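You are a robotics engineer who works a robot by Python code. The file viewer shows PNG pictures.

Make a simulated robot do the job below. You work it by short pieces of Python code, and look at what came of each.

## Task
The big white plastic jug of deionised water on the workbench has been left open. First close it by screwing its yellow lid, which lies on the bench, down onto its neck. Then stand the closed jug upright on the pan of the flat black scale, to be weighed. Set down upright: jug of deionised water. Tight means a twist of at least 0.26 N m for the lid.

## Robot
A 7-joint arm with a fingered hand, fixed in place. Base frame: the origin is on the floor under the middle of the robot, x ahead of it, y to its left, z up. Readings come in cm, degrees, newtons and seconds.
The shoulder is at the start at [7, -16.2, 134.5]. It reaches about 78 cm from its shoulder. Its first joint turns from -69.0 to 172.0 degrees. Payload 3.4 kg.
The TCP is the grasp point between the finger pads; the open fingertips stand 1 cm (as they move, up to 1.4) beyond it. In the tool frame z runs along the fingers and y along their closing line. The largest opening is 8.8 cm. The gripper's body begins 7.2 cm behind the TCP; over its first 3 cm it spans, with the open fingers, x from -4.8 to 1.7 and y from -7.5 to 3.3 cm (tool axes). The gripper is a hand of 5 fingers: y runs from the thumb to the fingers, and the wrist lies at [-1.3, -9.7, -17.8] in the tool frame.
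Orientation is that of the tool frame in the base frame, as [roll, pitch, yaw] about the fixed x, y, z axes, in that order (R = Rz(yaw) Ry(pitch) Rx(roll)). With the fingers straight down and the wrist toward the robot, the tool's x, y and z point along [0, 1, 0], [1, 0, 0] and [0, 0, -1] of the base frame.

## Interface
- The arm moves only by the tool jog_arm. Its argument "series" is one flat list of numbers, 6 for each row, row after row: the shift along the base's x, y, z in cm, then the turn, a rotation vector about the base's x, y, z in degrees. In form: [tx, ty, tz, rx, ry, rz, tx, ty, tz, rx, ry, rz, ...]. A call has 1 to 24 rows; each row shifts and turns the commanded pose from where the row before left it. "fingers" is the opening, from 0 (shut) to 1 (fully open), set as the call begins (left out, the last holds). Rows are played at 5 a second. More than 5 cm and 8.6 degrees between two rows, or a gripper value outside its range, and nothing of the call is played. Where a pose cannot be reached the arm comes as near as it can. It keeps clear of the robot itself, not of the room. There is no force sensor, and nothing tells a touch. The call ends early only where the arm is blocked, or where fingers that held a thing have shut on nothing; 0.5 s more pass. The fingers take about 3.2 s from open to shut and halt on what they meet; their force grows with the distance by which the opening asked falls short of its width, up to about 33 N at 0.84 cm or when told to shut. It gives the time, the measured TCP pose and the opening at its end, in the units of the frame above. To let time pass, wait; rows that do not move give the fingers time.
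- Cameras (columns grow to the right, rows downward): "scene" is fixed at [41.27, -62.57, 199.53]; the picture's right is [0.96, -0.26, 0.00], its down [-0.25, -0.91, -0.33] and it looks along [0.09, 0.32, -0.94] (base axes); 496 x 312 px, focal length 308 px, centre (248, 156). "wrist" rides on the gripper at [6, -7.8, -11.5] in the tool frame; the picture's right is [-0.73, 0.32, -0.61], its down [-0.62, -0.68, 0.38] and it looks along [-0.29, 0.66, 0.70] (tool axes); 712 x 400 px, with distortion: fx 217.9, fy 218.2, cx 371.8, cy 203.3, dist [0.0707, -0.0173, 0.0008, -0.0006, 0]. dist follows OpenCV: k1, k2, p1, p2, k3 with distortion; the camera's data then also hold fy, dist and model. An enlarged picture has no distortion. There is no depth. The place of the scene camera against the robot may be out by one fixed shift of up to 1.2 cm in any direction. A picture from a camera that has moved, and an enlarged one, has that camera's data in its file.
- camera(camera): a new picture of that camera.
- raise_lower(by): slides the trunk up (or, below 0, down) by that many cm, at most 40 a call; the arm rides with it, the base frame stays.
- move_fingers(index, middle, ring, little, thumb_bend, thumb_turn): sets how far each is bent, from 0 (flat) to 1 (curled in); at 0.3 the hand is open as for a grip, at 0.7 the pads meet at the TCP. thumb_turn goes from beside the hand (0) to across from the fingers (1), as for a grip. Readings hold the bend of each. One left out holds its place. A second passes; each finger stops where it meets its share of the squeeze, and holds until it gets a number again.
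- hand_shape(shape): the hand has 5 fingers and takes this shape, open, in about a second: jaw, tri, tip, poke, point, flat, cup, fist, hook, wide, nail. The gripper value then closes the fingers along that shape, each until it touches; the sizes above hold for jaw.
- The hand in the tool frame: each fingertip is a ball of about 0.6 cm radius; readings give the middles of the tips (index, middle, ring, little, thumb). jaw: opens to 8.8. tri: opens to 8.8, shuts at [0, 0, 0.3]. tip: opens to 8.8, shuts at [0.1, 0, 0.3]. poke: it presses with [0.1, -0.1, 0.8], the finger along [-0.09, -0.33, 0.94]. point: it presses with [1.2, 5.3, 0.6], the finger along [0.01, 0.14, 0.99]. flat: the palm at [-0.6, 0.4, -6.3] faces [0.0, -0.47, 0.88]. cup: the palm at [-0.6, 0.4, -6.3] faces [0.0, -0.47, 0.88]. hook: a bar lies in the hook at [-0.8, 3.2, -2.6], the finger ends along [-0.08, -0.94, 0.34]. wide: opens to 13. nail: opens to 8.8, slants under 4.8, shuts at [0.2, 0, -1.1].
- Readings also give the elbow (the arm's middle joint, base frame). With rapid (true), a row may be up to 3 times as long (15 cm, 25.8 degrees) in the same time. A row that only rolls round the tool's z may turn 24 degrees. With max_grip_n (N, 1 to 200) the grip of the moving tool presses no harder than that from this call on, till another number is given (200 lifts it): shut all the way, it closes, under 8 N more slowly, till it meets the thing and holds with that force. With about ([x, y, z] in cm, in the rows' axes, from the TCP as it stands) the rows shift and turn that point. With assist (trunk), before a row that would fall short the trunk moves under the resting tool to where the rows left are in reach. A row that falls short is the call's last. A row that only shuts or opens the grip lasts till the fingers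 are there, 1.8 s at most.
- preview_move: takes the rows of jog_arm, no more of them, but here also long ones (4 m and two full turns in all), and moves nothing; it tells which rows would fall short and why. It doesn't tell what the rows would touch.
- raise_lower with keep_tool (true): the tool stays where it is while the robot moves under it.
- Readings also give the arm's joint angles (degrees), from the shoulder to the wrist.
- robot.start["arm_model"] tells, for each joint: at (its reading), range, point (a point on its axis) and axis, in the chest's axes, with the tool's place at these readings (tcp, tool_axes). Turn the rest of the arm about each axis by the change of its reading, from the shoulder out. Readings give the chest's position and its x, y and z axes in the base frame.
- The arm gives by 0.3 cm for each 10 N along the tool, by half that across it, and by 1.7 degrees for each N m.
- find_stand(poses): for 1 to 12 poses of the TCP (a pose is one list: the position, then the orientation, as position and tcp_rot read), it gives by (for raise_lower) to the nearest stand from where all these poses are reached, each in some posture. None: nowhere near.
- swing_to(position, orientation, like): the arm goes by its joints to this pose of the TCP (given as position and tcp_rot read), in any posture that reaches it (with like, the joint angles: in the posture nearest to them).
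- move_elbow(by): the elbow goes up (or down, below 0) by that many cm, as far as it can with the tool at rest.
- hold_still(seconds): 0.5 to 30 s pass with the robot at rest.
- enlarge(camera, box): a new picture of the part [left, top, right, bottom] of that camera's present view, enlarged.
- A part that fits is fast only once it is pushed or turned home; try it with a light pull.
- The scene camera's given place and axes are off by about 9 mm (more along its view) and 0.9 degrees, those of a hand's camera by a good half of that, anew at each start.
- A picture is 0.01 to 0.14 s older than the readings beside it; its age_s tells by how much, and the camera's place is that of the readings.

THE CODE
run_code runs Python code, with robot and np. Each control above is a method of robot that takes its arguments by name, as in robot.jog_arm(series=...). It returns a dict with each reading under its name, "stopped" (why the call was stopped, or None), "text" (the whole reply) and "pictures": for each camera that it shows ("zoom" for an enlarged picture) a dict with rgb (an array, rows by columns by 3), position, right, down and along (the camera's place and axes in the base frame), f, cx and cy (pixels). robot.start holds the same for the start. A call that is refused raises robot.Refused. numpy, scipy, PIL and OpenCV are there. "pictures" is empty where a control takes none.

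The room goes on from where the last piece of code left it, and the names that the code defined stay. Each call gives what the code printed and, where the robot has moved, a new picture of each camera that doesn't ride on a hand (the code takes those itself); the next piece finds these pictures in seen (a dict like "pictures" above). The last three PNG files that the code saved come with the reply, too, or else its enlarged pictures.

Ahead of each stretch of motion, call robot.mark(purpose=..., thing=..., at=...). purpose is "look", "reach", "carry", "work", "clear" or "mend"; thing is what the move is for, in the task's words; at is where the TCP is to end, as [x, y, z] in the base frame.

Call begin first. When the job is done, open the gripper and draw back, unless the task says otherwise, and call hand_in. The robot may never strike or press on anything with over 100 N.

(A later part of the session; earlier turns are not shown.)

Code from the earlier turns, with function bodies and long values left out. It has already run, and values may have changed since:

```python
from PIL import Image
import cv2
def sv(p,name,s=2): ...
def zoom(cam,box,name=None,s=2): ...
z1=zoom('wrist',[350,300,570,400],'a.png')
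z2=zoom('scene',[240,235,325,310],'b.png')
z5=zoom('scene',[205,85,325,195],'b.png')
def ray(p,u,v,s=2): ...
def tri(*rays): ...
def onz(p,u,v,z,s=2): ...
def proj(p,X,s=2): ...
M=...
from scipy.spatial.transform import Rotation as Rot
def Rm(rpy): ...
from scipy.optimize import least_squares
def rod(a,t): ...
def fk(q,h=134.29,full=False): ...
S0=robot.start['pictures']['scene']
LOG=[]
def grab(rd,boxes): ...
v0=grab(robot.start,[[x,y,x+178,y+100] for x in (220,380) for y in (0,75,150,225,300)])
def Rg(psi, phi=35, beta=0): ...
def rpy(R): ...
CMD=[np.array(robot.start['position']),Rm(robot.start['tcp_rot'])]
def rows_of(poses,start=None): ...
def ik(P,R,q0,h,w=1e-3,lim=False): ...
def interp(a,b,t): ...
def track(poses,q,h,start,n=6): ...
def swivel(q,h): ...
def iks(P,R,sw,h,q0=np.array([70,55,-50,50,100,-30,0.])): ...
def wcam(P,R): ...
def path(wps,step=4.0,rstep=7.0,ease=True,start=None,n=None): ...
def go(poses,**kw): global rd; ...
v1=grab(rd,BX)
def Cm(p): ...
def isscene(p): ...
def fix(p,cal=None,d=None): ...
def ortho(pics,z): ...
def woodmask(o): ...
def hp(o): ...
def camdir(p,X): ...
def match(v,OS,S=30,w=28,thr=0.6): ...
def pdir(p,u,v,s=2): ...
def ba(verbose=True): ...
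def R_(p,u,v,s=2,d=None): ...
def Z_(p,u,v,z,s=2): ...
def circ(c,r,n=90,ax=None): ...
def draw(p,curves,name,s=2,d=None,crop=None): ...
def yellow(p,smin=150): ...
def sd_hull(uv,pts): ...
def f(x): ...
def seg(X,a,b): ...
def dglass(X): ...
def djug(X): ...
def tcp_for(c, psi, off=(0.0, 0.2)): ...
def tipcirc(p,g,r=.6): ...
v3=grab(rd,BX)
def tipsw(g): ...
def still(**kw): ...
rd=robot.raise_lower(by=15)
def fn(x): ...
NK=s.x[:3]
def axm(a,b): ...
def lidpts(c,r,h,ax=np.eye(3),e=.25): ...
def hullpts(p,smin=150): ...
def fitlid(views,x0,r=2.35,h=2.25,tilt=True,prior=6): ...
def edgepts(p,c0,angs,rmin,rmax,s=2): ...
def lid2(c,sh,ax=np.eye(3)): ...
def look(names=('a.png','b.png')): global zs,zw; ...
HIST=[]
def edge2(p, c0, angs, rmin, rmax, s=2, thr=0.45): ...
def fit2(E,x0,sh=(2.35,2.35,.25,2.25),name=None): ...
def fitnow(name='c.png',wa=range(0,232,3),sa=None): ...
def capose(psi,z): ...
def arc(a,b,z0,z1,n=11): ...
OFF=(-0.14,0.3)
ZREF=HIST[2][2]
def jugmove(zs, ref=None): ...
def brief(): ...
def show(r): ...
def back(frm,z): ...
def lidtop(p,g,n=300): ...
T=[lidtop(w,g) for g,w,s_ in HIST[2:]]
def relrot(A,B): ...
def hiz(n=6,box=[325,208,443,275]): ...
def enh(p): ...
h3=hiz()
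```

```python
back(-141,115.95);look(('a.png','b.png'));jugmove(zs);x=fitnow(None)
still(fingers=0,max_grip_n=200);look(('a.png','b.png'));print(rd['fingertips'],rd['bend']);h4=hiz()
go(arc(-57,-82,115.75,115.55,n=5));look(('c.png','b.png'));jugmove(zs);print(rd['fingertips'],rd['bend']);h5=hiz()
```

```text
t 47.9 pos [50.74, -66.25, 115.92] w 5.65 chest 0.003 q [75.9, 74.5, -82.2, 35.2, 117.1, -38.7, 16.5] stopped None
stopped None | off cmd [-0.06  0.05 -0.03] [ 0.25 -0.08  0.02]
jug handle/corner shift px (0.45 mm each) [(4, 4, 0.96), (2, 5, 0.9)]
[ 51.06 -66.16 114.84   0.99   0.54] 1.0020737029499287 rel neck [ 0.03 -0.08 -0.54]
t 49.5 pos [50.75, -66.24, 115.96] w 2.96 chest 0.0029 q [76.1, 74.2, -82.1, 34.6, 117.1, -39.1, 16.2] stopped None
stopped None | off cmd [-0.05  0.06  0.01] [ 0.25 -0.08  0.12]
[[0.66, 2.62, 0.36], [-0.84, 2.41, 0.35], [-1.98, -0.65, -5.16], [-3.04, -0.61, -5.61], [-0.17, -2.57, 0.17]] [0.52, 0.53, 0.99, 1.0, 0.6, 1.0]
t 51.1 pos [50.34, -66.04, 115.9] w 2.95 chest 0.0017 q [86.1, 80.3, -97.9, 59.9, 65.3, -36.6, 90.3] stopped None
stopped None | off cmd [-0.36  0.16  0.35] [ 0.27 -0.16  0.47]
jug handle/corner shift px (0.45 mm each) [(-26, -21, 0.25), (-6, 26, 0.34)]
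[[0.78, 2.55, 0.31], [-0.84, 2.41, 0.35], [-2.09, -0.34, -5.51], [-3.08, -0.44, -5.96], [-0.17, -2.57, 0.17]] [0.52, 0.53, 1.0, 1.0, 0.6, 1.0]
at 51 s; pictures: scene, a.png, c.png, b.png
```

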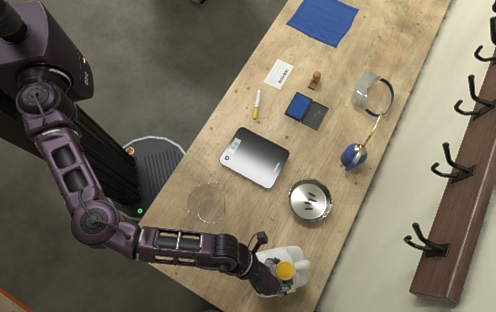

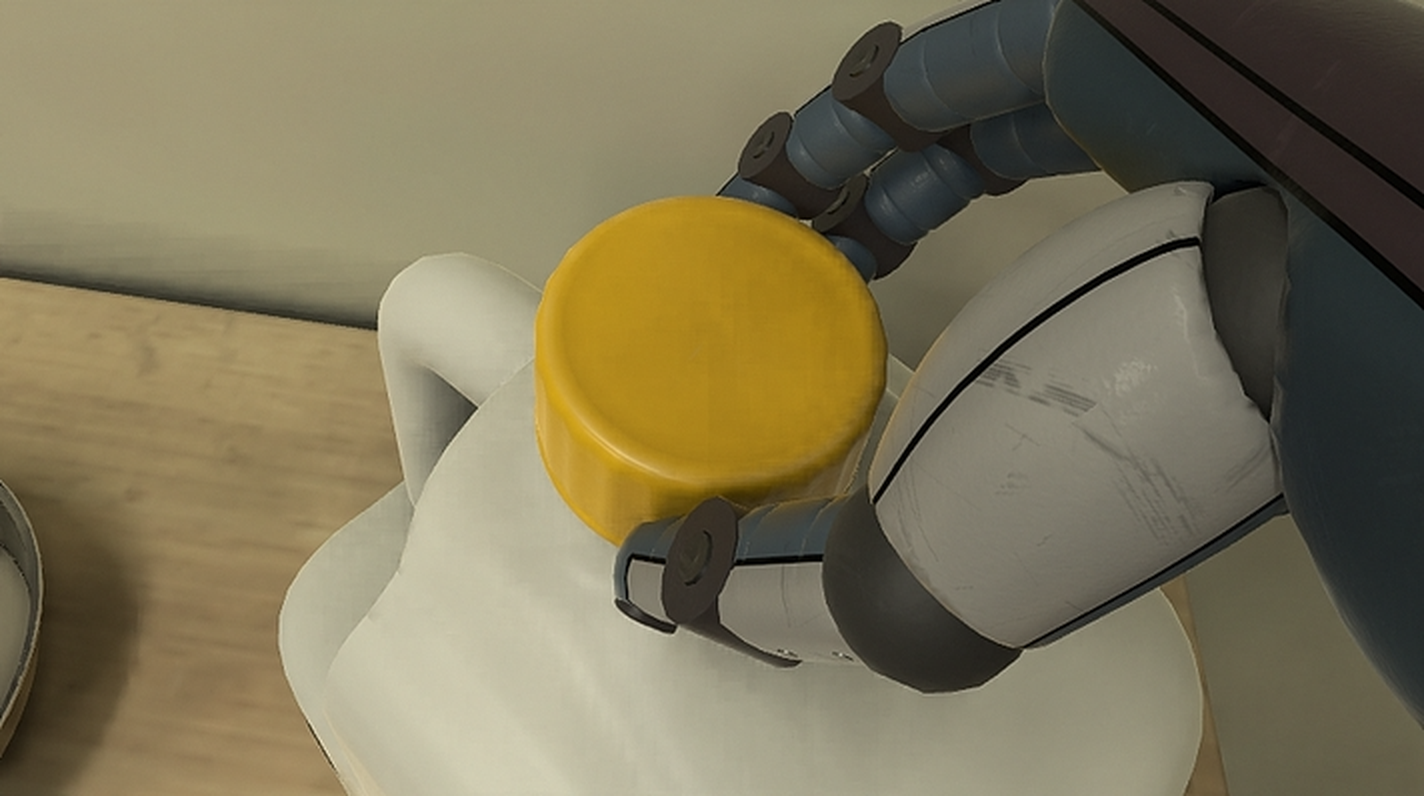

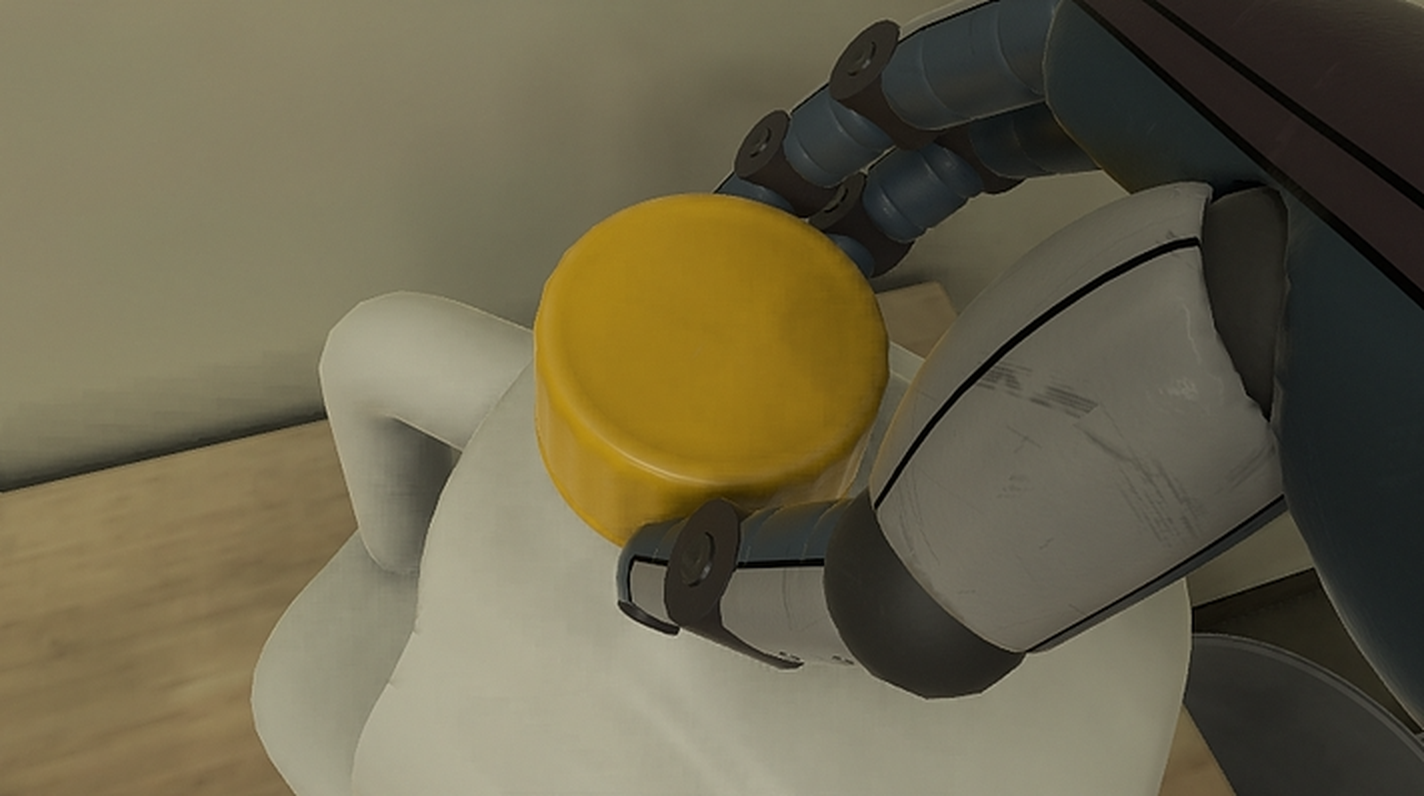

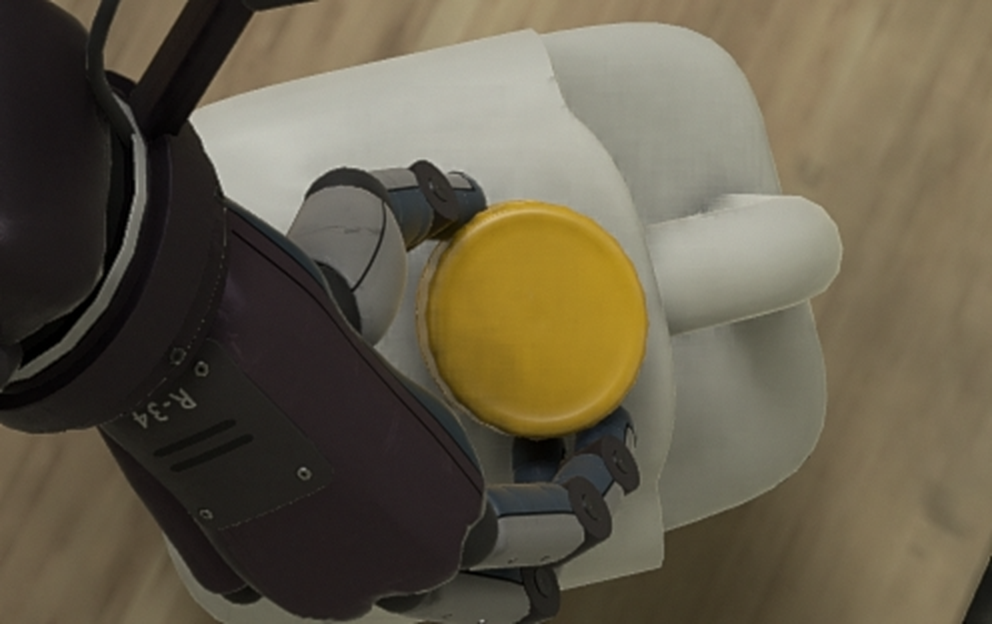

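```python
ps=arc(-82,-100,115.0,115.0,n=5)
ps=[capose(-82,115.25),capose(-82,115.0)]+ps
ps=[(p+np.array([.35,-.2,0])*(0.55 if i==0 else 1),R) for i,(p,R) in enumerate(ps)]
go(ps);look(('c.png','b.png'));print(rd['fingertips'],rd['bend'],rd['chest axes'])
def jugyaw(p,a,b,z=110):
    d=Z_(p,*b,z)-Z_(p,*a,z);return np.degrees(np.arctan2(d[1],d[0]))
print(jugyaw(ZREF,(262,132),(478,25)),jugyaw(ZREF,(200,106),(530,29)))
```

```text
t 52.9 pos [50.65, -66.01, 115.63] w 2.95 chest 0.0001 q [85.5, 76.3, -97.2, 62.3, 48.7, -51.0, 117.6] stopped None
stopped None | off cmd [-0.36  0.3   0.63] [-0.11 -0.69  1.1 ]
[[0.78, 2.55, 0.31], [-0.89, 2.41, 0.32], [-2.09, -0.34, -5.51], [-3.08, -0.44, -5.96], [-0.04, -2.73, 0.22]] [0.52, 0.54, 1.0, 1.0, 0.58, 1.0] [[1.0, -0.0001, 0.0017], [0.0001, 1.0, 0.0001], [-0.0017, -0.0001, 1.0]]
9.425064452063495 -3.1375909266896627
at 53 s; pictures: scene, c.png, b.png
```

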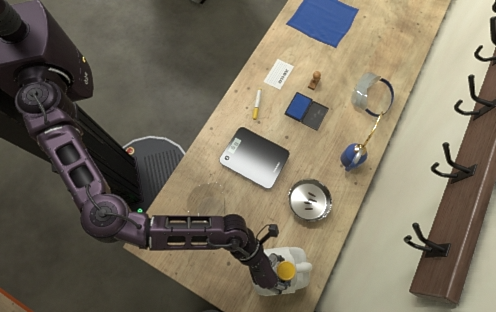

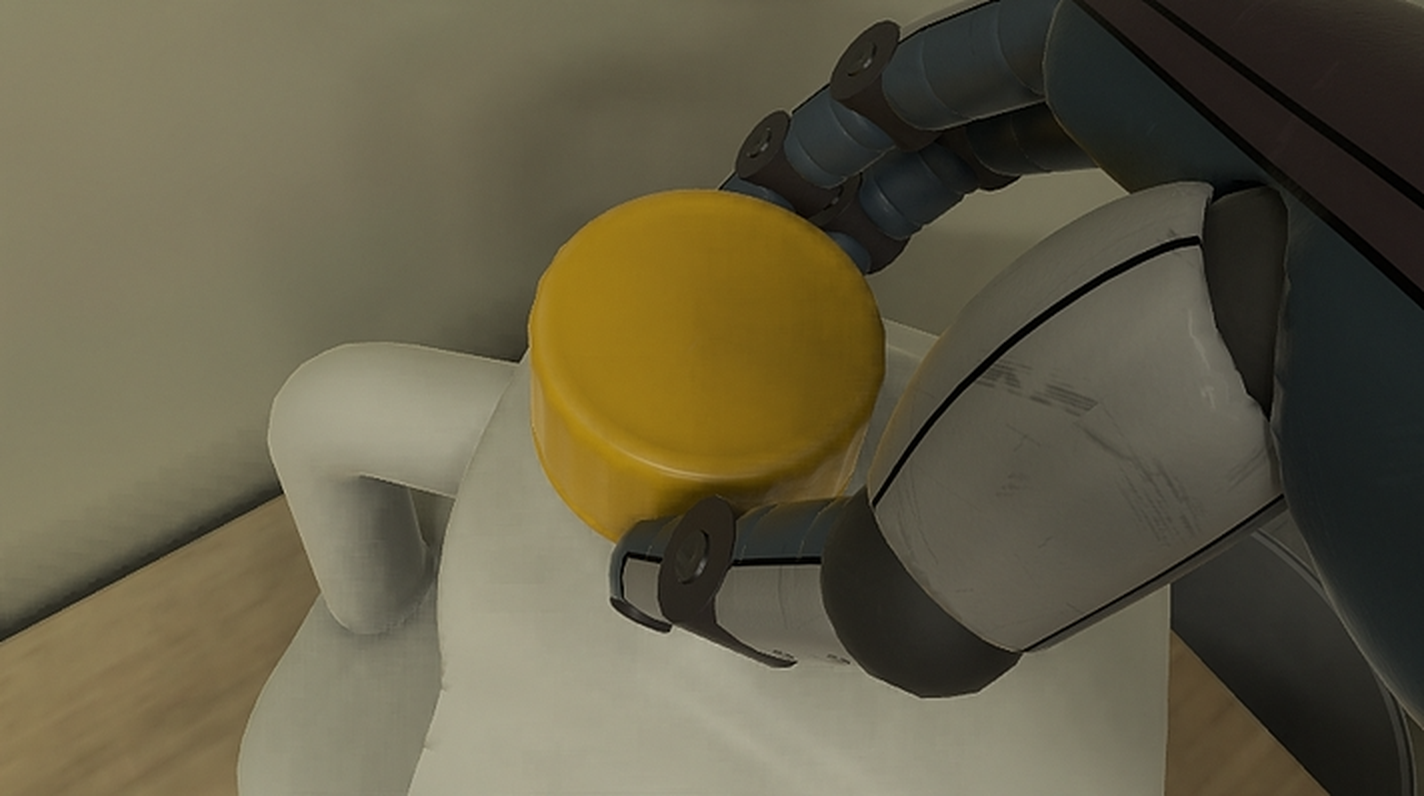

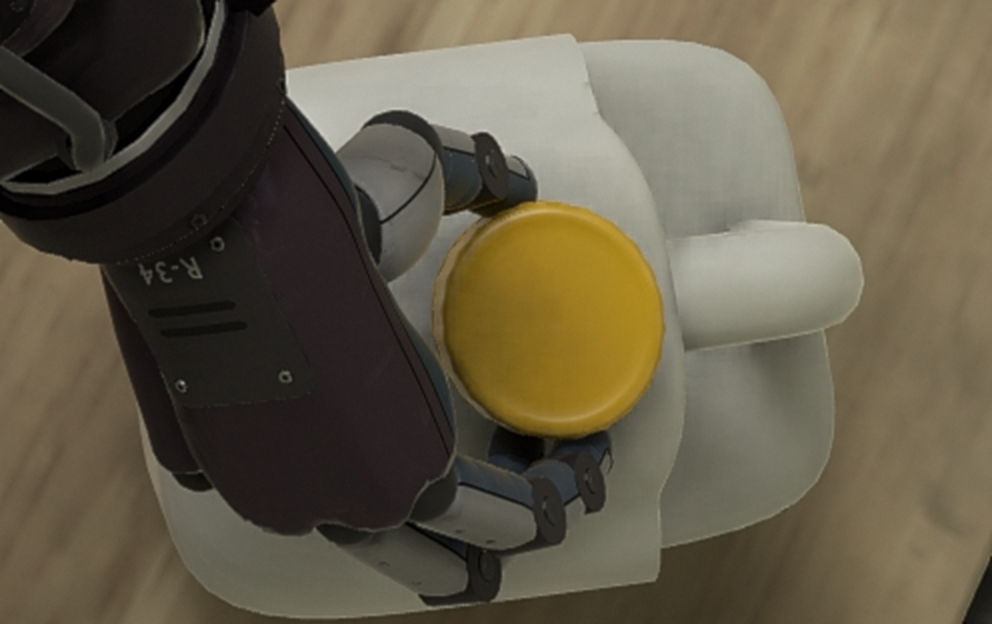

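```python
JY=jugyaw(zs,(287,70),(570,34));print('jug yaw',JY,jugyaw(zs,(400,612),(657,581)))
zsc=np.mean([tri(R_(*M[k][0]),R_(*M[k][1],d=v0['d']))[0][2] for k in('d1','d2','d3','d4')]);print('scale top',zsc)
print('via v1',[tri(R_(*M[k][0]),R_(v1['full'],*uv,d=v1['d'])) for k,uv in(('d1',(533,484)),('d2',(559,476)),('d3',(581,528)),('d4',(554,539)))])
pts={'e1':(420,259),'e2':(590,353),'f1':(625,418),'f2':(548,555),'g1':(480,576),'g2':(270,460),'h1':(250,400),'h2':(335,262),'T':(280,413),'d2':(362,316),'d3':(315,391)}
P={k:Z_(z5,*uv,zsc) for k,uv in pts.items()}
U=(P['e2']-P['e1'])+(P['g1']-P['g2']);U/=np.linalg.norm(U);V=np.cross([0,0,1],U);print('axis',np.degrees(np.arctan2(U[1],U[0])))
cu=np.mean([P[k]@U for k in('f1','f2','h1','h2')]);cv=np.mean([P[k]@V for k in('e1','e2','g1','g2')]);SCC=cu*U+cv*V+[0,0,zsc];print('centre',SCC)
for k in P: print(k,round((P[k]-SCC)@U,2),round((P[k]-SCC)@V,2))
def rbox(c,yaw,a,b,r,n=12):
    out=[]
    for k,(sx,sy) in enumerate([(1,1),(-1,1),(-1,-1),(1,-1)]):
        t=np.radians(np.linspace(90*k,90*k+90,n));out.append(np.stack([sx*(a-r)+r*np.cos(t),sy*(b-r)+r*np.sin(t),0*t],1))
    Q=np.vstack(out);Q=np.vstack([np.linspace(p,q,max(2,int(np.linalg.norm(q-p)/.3)),endpoint=False) for p,q in zip(Q,np.roll(Q,-1,0))])
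    return np.array(c)+Rot.from_euler('z',yaw,degrees=True).apply(Q)
B=[rbox([NK[0],NK[1],z],10,8.3,5.8,2) for z in(91,100)]
draw(z2,B,'a.png');draw(z1,B,'b.png',d=v0['d'])
bw=[tri(R_(S0,310.5,200.5,1),R_(v3['full'],788,201,d=v3['d']))];print('bowl',bw,Z_(S0,288.5,200,94.5,1))
```

```text
jug yaw -8.734465160176097 -9.443705426102554
scale top 91.72688003556229
via v1 [(array([ 50.35, -17.78,  91.96]), array([0.04, 0.04])), (array([ 52.01, -19.48,  91.82]), array([0., 0.])), (array([ 47.66, -23.8 ,  91.92]), array([0.03, 0.03])), (array([ 46.04, -22.05,  91.79]), array([0., 0.]))]
axis -45.96175923823218
centre [ 55.04 -26.93  91.73]
e1 -6.24 8.53
e2 6.75 8.36
f1 10.84 5.53
f2 10.92 -5.01
g1 7.88 -8.36
g2 -7.47 -8.53
h1 -10.74 -5.71
h2 -11.02 5.46
T -8.59 -5.49
d2 -7.48 3.03
d3 -7.42 -3.05
bowl [(array([ 68.91, -47.86,  93.69]), array([0.17, 0.17]))] [ 61.51 -45.96  94.5 ]
at 53 s; pictures: a.png, b.png
```

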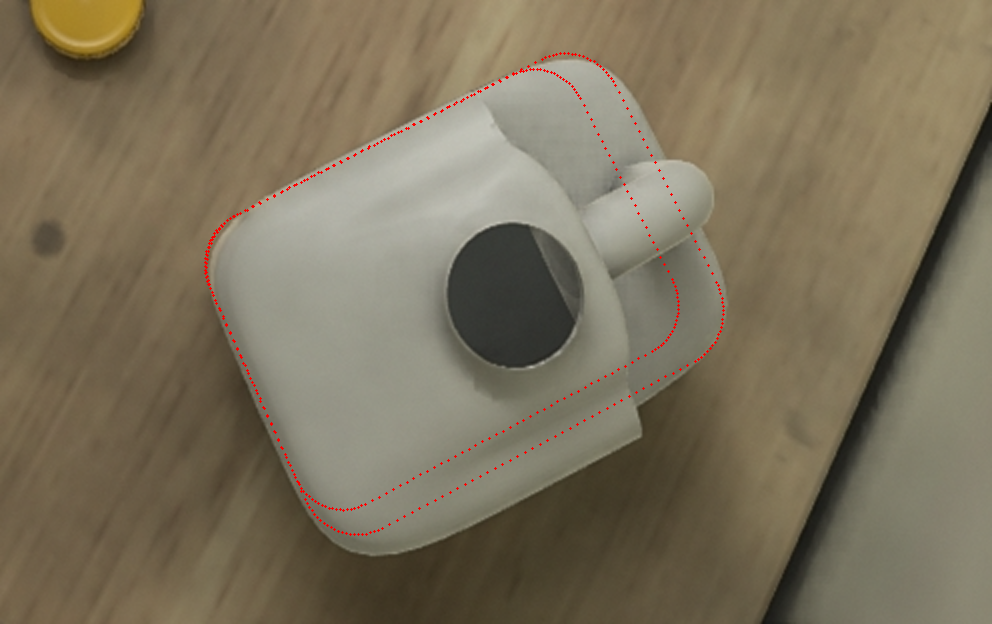

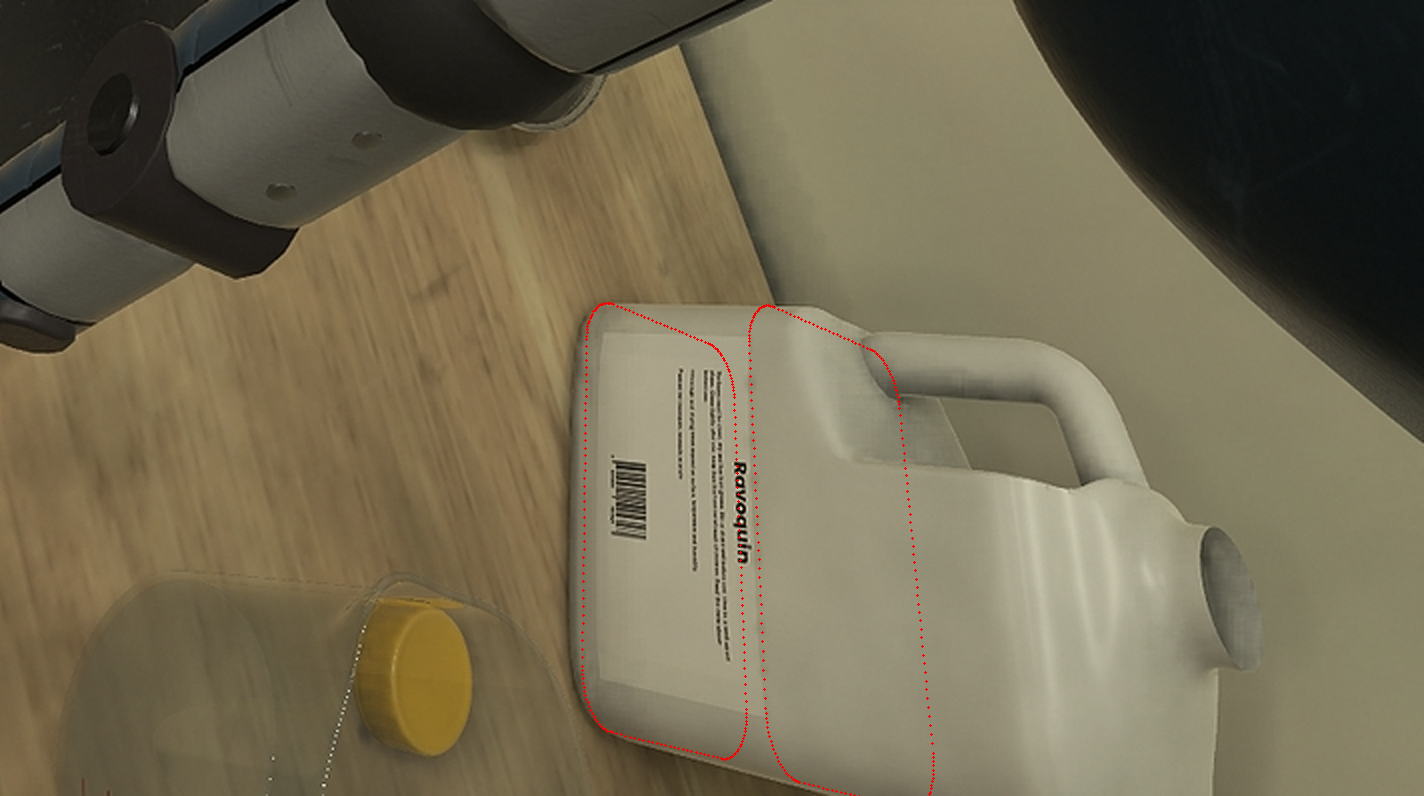

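```python
TG=SCC+1.3*U
robot.mark(purpose='carry',thing='jug of deionised water',at=[float(TG[0]),float(TG[1]),117.7])
h_pre=(rd,zw,zs)
P0=CMD[0].copy();P1=capose(-100,118.0)[0]
go([(P0+(P1-P0)*np.array([min(1,3*u),min(1,3*u),u]),Rg(-100)) for u in(.15,.3,.45,.62,.82,1)])
look(('a.png','b.png'));print(rd['fingertips'],rd['bend'],rd['chest axes'])
sv(robot.camera(camera='wrist')['pictures']['wrist'],'c.png')
```

```text
t 55.1 pos [50.73, -66.09, 117.83] w 2.83 chest 0.005 q [88.6, 78.0, -94.8, 66.1, 47.9, -57.2, 115.6] stopped None
stopped None | off cmd [ 0.07  0.02 -0.17] [0.2  0.17 0.11]
[[0.59, 2.56, 0.29], [-0.91, 2.41, 0.3], [-2.09, -0.34, -5.51], [-3.08, -0.44, -5.96], [-0.04, -2.73, 0.22]] [0.52, 0.54, 1.0, 1.0, 0.59, 1.0] [[1.0, 0.0, -0.0021], [0.0, 1.0, 0.005], [0.0021, -0.005, 1.0]]
at 55 s; pictures: scene, a.png, b.png, c.png
```

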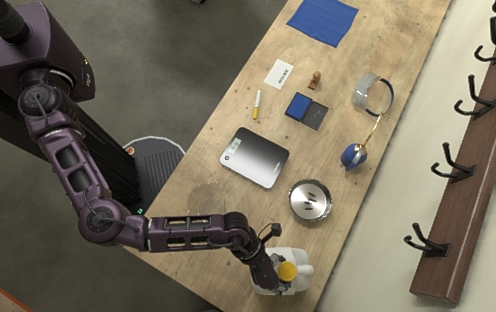

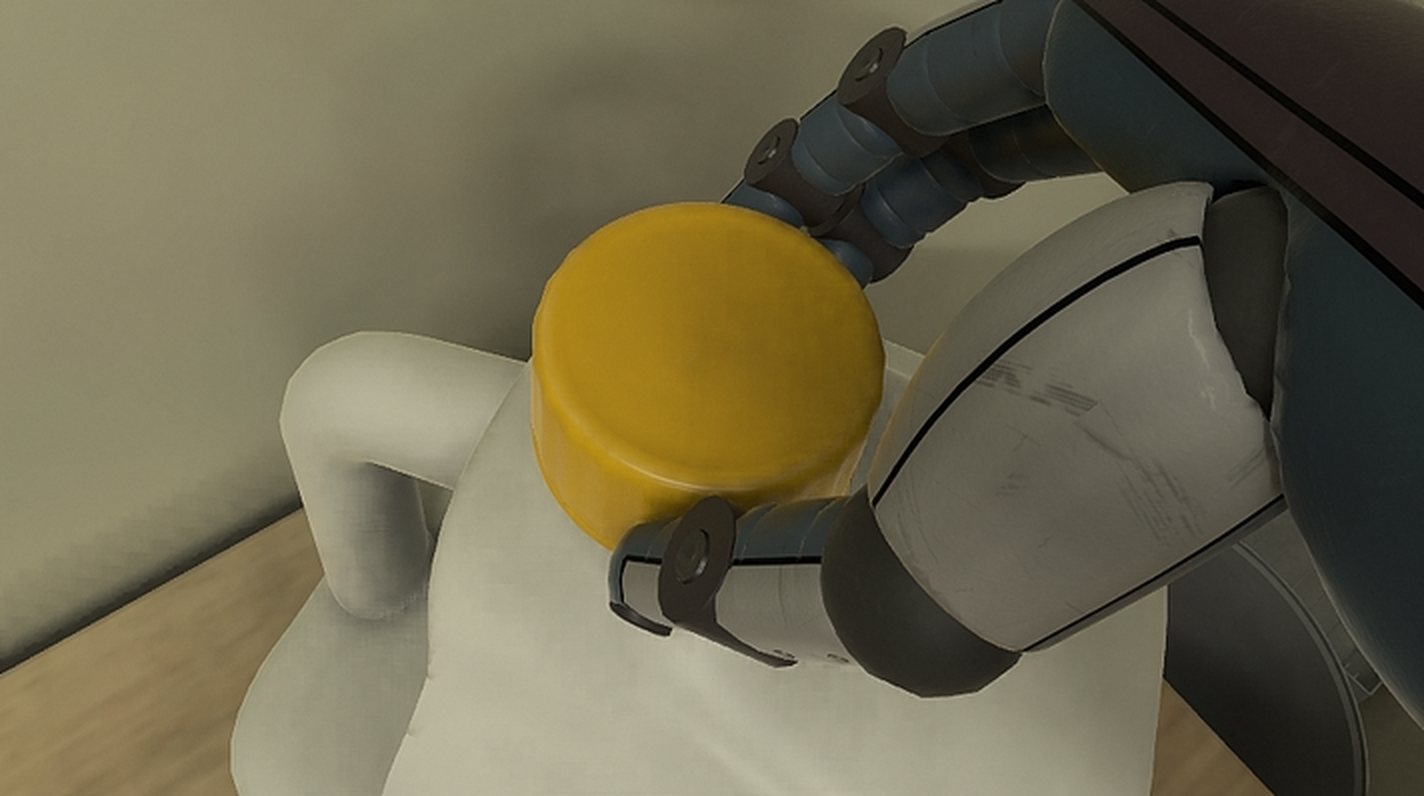

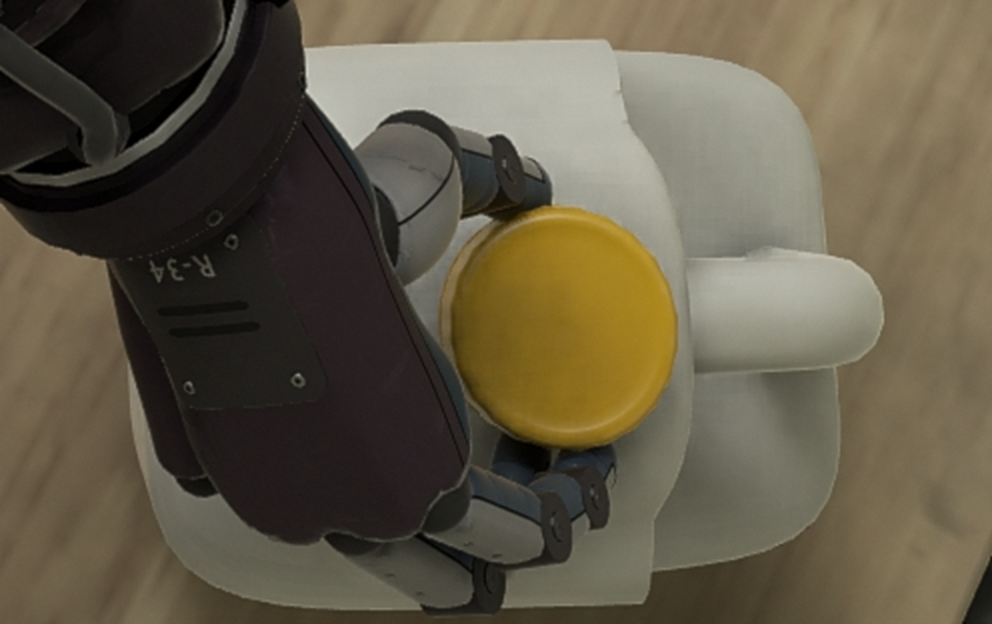

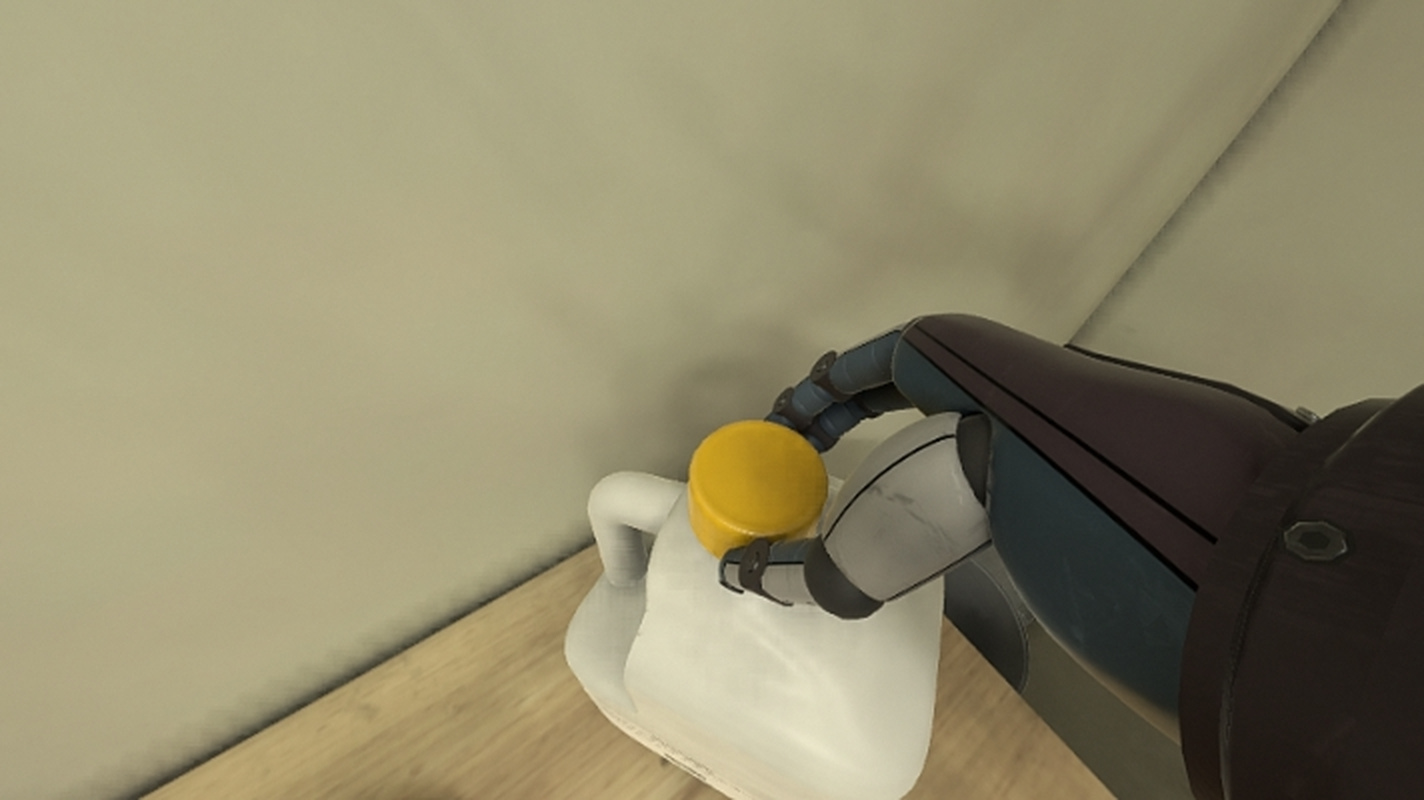

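```python
JY=jugyaw(zs,(305,48),(608,40),112);print(JY)
PS=-100+(44-JY);print(PS)
def jp(x,y,z,psi): return (tcp_for([x,y,z],psi,OFF),Rg(psi))
wps=[jp(51.3,-63,121.6,-97),jp(52,-48,122.4,-73),jp(54.6,-33,121.8,PS-6),jp(TG[0],TG[1],119.8,PS)]
dense=path(wps,ease=False,n=400)
u=np.linspace(0,1,24)[1:];u=(1-np.cos(np.pi*u))/2
ps=[dense[int(round(k*399))] for k in u]
t=robot.preview_move(series=rows_of(ps))['text'];print(t)
cl=min(dglass(np.r_[q[:2],103]) for p,R in ps for q in rbox(p,JY+100+rpy(R)[2]-90,8.3,5.8,2)[::6]);print('glass clearance',cl)
if t.startswith('every') and cl>1.5:
    go(ps)
    zw=zoom('wrist',[300,170,460,330],'a.png');zs=zoom('scene',[205,110,325,195],'b.png')
    wf=robot.camera(camera='wrist')['pictures']['wrist'];sv(wf,'c.png')
```

```text
-14.21024576769313
-41.78975423230687
every row is in reach
fingertips at the last pose, as now bent (base frame): [[58.0, -29.4, 119.8], [57.1, -30.2, 119.0], [52.2, -31.6, 123.0], [51.4, -32.3, 122.8], [53.7, -26.4, 119.5]]
glass clearance 2.471216887817201
t 59.9 pos [55.65, -28.11, 119.77] w 2.9 chest 0.0033 q [83.8, 72.0, -85.1, 113.3, 48.1, -58.1, 106.8] stopped None
stopped None | off cmd [-0.2   0.07 -0.03] [-0.09  0.19  0.05]
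a.png (398, 712, 3) {'position': array([ 48.75, -24.29, 132.44]), 'right': array([-0.39, -0.92,  0.08]), 'down': array([-0.71,  0.24, -0.67]), 'along': array([ 0.59, -0.32, -0.74]), 'f': 552.0, 'cx': 335.5, 'cy': 83.9, 'age_s': 0.11}
b.png (312, 496, 3) {'position': array([ 41.27, -62.57, 199.53]), 'right': array([ 0.96, -0.26,  0.  ]), 'down': array([-0.25, -0.91, -0.33]), 'along': array([ 0.09,  0.32, -0.94]), 'f': 1131.1, 'cx': 185.6, 'cy': 168.8, 'age_s': 0.111}
at 60 s; pictures: scene, a.png, b.png, c.png
```

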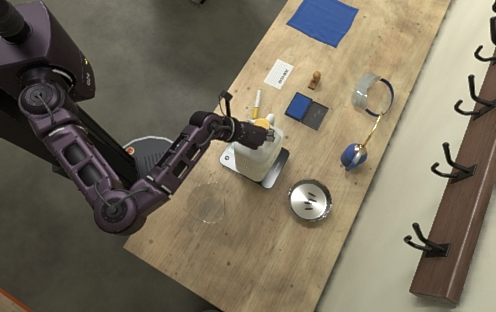

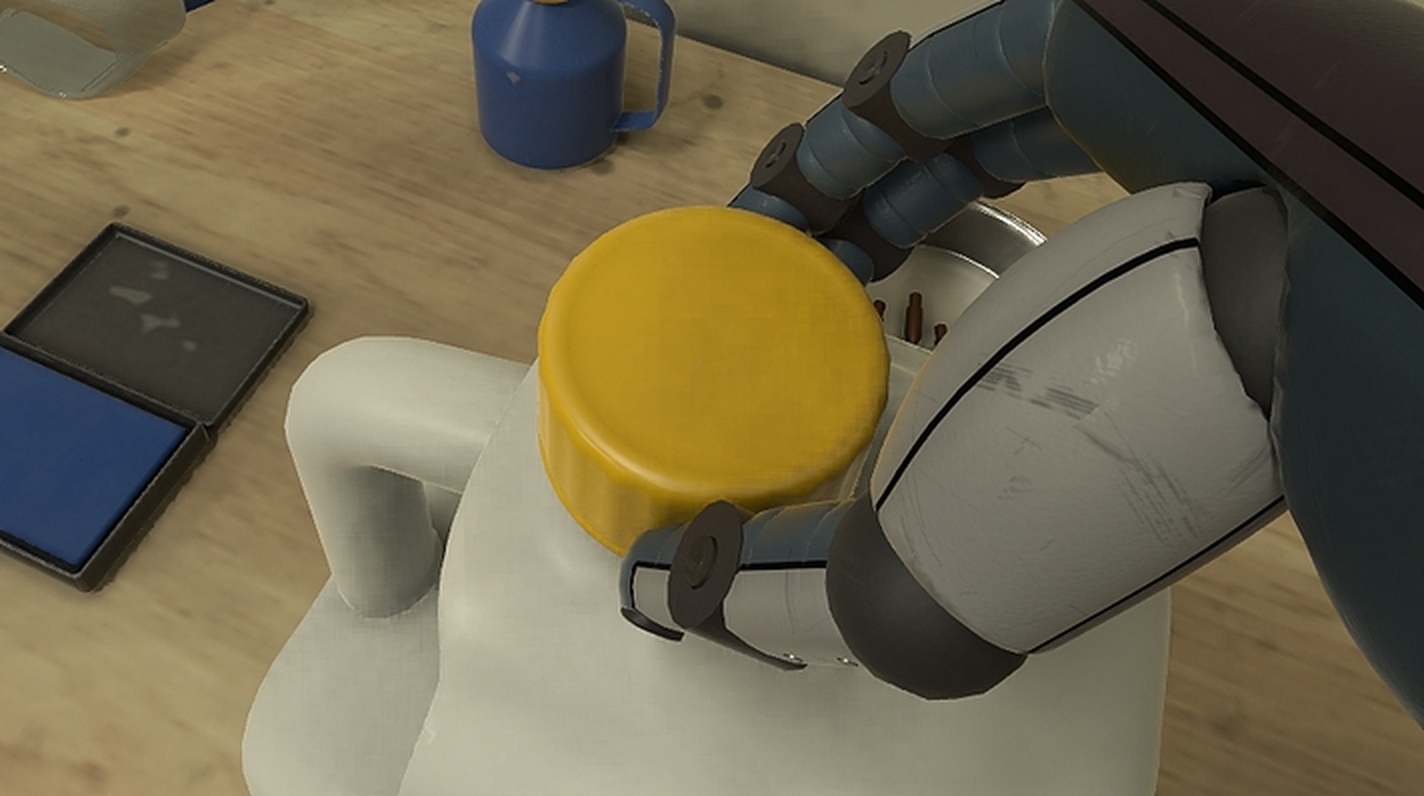

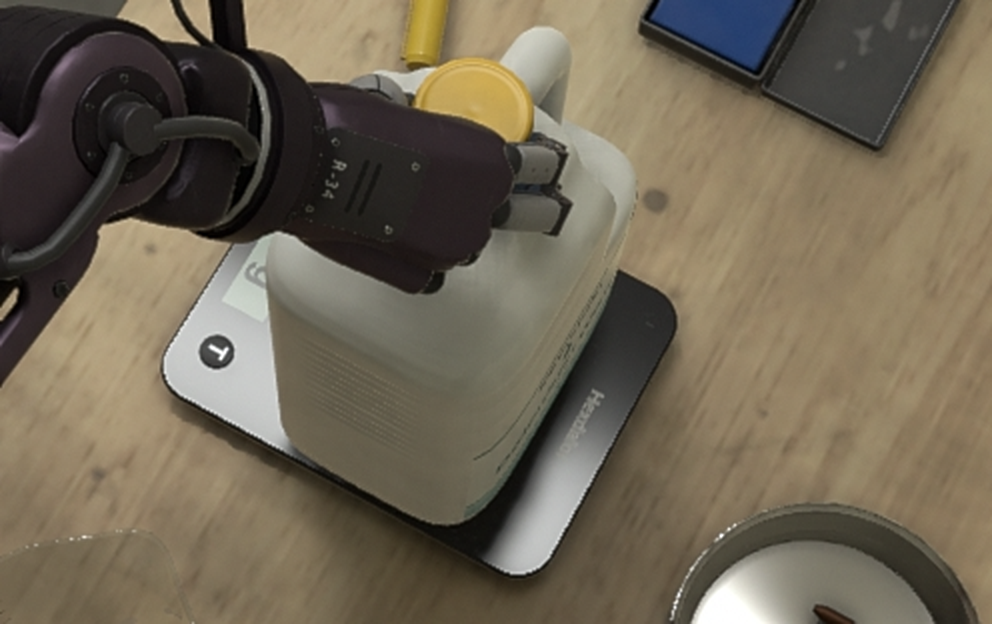

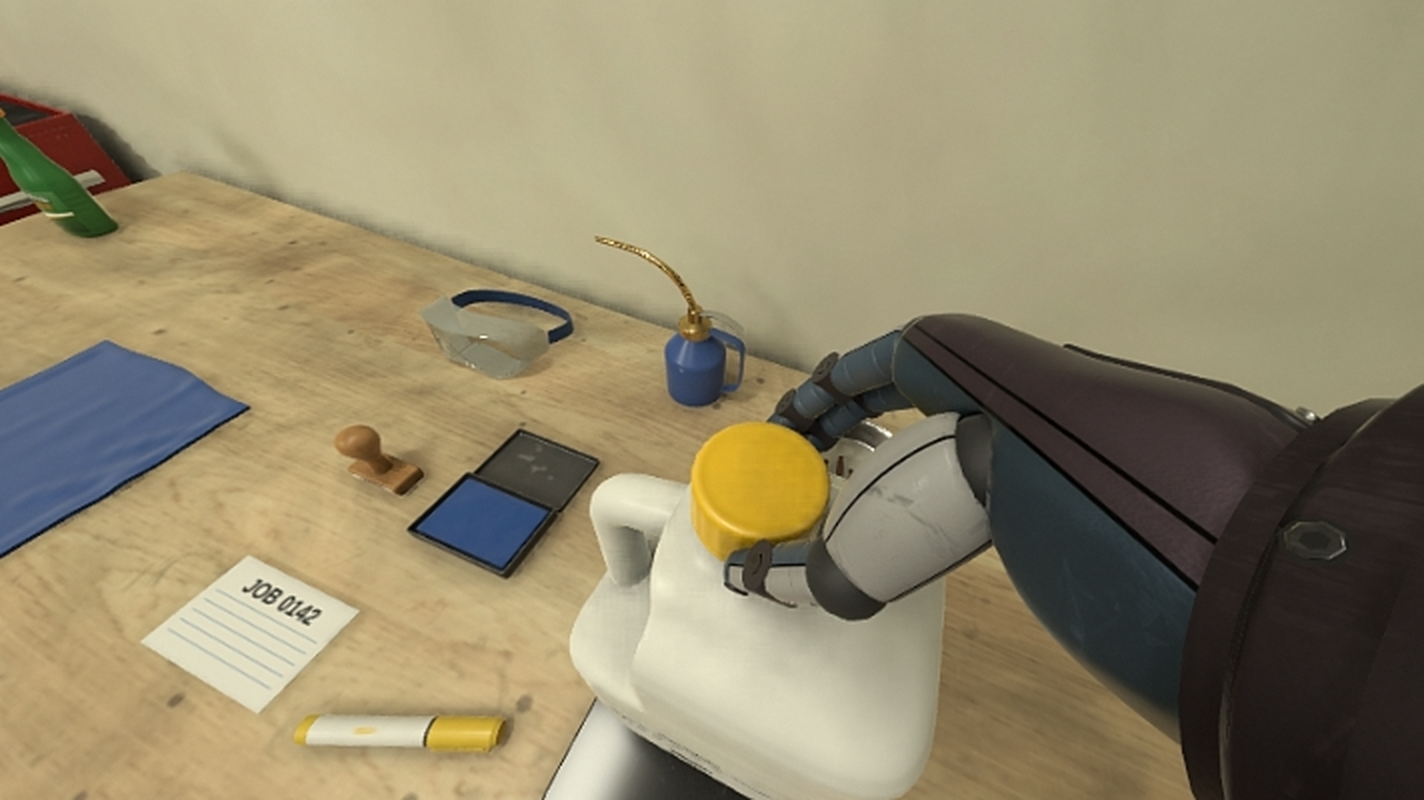

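```python
draw(zs,[rbox([TG[0],TG[1],z],44,a,b,2) for z,a,b in((94.8,8.3,5.8),(104,8.3,5.8))],'a.png')
for uv in [(320,467),(400,512),(540,428),(590,335)]:
    q=Z_(zs,*uv,94.6)-SCC;print(round(q@U,2),round(q@V,2))
```

```text
-0.58 -8.76
3.83 -8.74
7.56 -1.72
7.37 3.68
at 60 s; pictures: a.png
```

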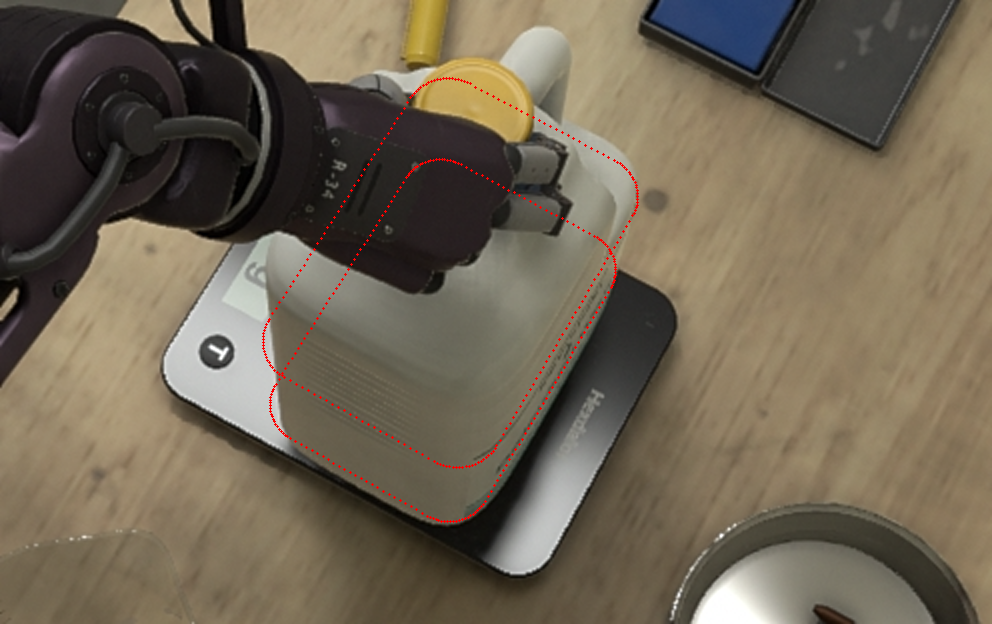

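```python
P0=CMD[0].copy();d=0.25*V-0.2*U+[0,0,117.65-P0[2]]
go([(P0+d*np.array([min(1,2*u),min(1,2*u),u]),CMD[1]) for u in(.22,.48,.68,.82,.92,1)])
zw=zoom('wrist',[300,170,460,330],'a.png');zs=zoom('scene',[205,110,325,195],'b.png');print(rd['chest axes'])
```

```text
t 61.4 pos [55.89, -27.79, 117.74] w 2.9 chest 0.003 q [80.9, 71.4, -85.7, 112.9, 44.5, -56.2, 109.1] stopped None
stopped None | off cmd [0.   0.07 0.09] [-0.07  0.07 -0.01]
a.png (398, 712, 3) {'position': array([ 48.88, -23.99, 130.58]), 'right': array([-0.38, -0.92,  0.08]), 'down': array([-0.7 ,  0.23, -0.67]), 'along': array([ 0.6 , -0.32, -0.74]), 'f': 552.0, 'cx': 335.5, 'cy': 83.9, 'age_s': 0.112}
b.png (312, 496, 3) {'position': array([ 41.27, -62.57, 199.53]), 'right': array([ 0.96, -0.26,  0.  ]), 'down': array([-0.25, -0.91, -0.33]), 'along': array([ 0.09,  0.32, -0.94]), 'f': 1131.1, 'cx': 185.6, 'cy': 168.8, 'age_s': 0.113}
[[1.0, 0.0, -0.0021], [0.0, 1.0, 0.003], [0.0021, -0.003, 1.0]]
at 61 s; pictures: scene, a.png, b.png
```

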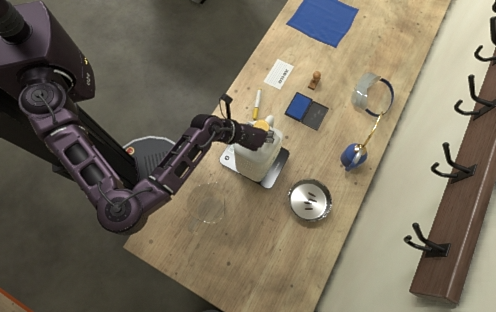

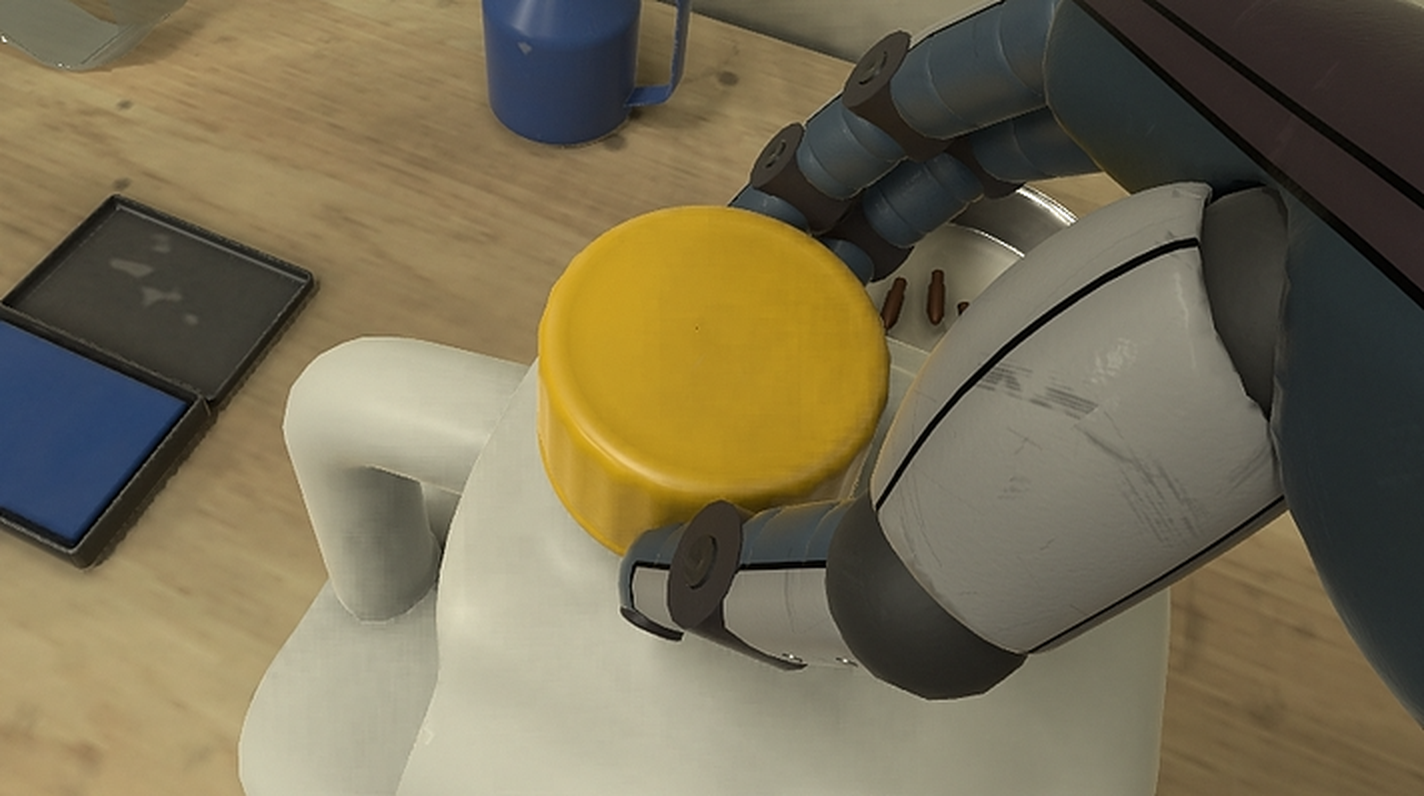

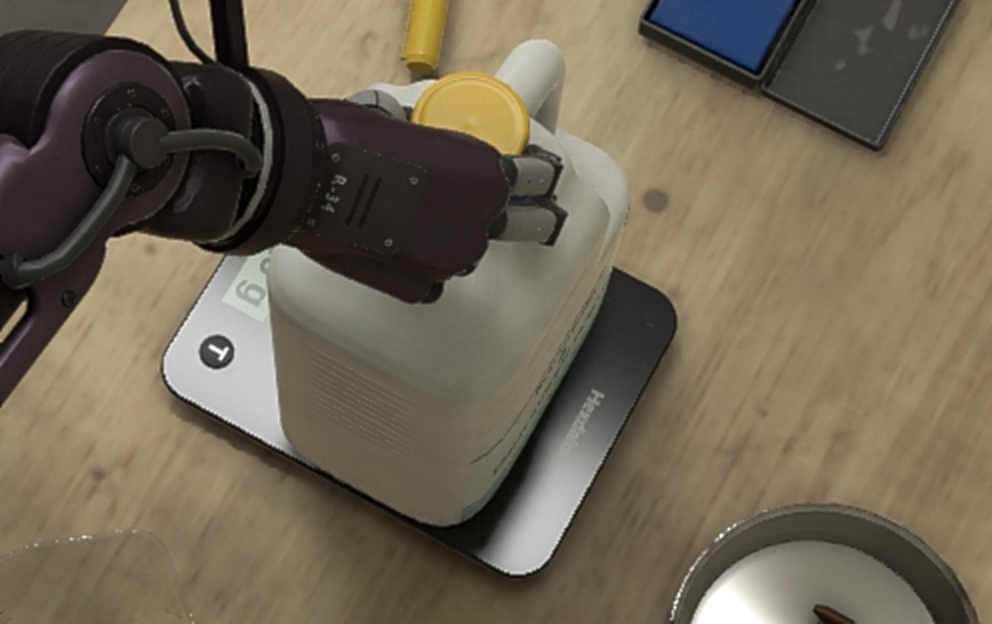

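```python
robot.mark(purpose='clear',thing='jug of deionised water',at=[40,-27,127])
P0=CMD[0]-[0,0,.25];R=CMD[1]
ps=[(P0,R)]*5+path([(P0+[-.5,-.5,3.5],R),(P0+[-5,-.5,7.5],Rg(PS+3)),([40,-27,127],Rg(PS+10))],step=2.6,start=(P0,R))
t=robot.preview_move(series=rows_of(ps))['text'];print(t)
if t.startswith('every'):
    go(ps,fingers=0.9)
    wf=robot.camera(camera='wrist')['pictures']['wrist'];sv(wf,'a.png')
    zs=zoom('scene',[205,110,325,195],'b.png')
    c=proj(fix(wf),np.array([TG[0],TG[1],116.5]),1)[0];print(c)
    zw=zoom('wrist',[int(c[0]-70),max(0,int(c[1]-40)),int(c[0]+70),int(c[1]+40)],'c.png')
```

```text
every row is in reach
fingertips at the last pose, as now bent (base frame): [[42.3, -27.9, 127.0], [41.7, -28.7, 126.1], [37.0, -31.0, 130.2], [36.4, -31.8, 130.0], [37.6, -25.7, 126.7]]
t 65.3 pos [39.94, -27.08, 127.0] w 7.82 chest 0.0023 q [89.3, 97.8, -73.7, 141.0, 70.0, -62.0, 93.7] stopped None
stopped None | off cmd [-0.06 -0.08 -0.  ] [ 0.26  0.22 -0.08]
b.png (312, 496, 3) {'position': array([ 41.27, -62.57, 199.53]), 'right': array([ 0.96, -0.26,  0.  ]), 'down': array([-0.25, -0.91, -0.33]), 'along': array([ 0.09,  0.32, -0.94]), 'f': 1131.1, 'cx': 185.6, 'cy': 168.8, 'age_s': 0.113}
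[353.4 191.5]
c.png (398, 712, 3) {'position': array([ 32.35, -24.51, 139.7 ]), 'right': array([-0.22, -0.97,  0.08]), 'down': array([-0.73,  0.11, -0.67]), 'along': array([ 0.64, -0.21, -0.74]), 'f': 1088.2, 'cx': 447.5, 'cy': 259.7, 'age_s': 0.112}
at 65 s; pictures: scene, a.png, b.png, c.png
```

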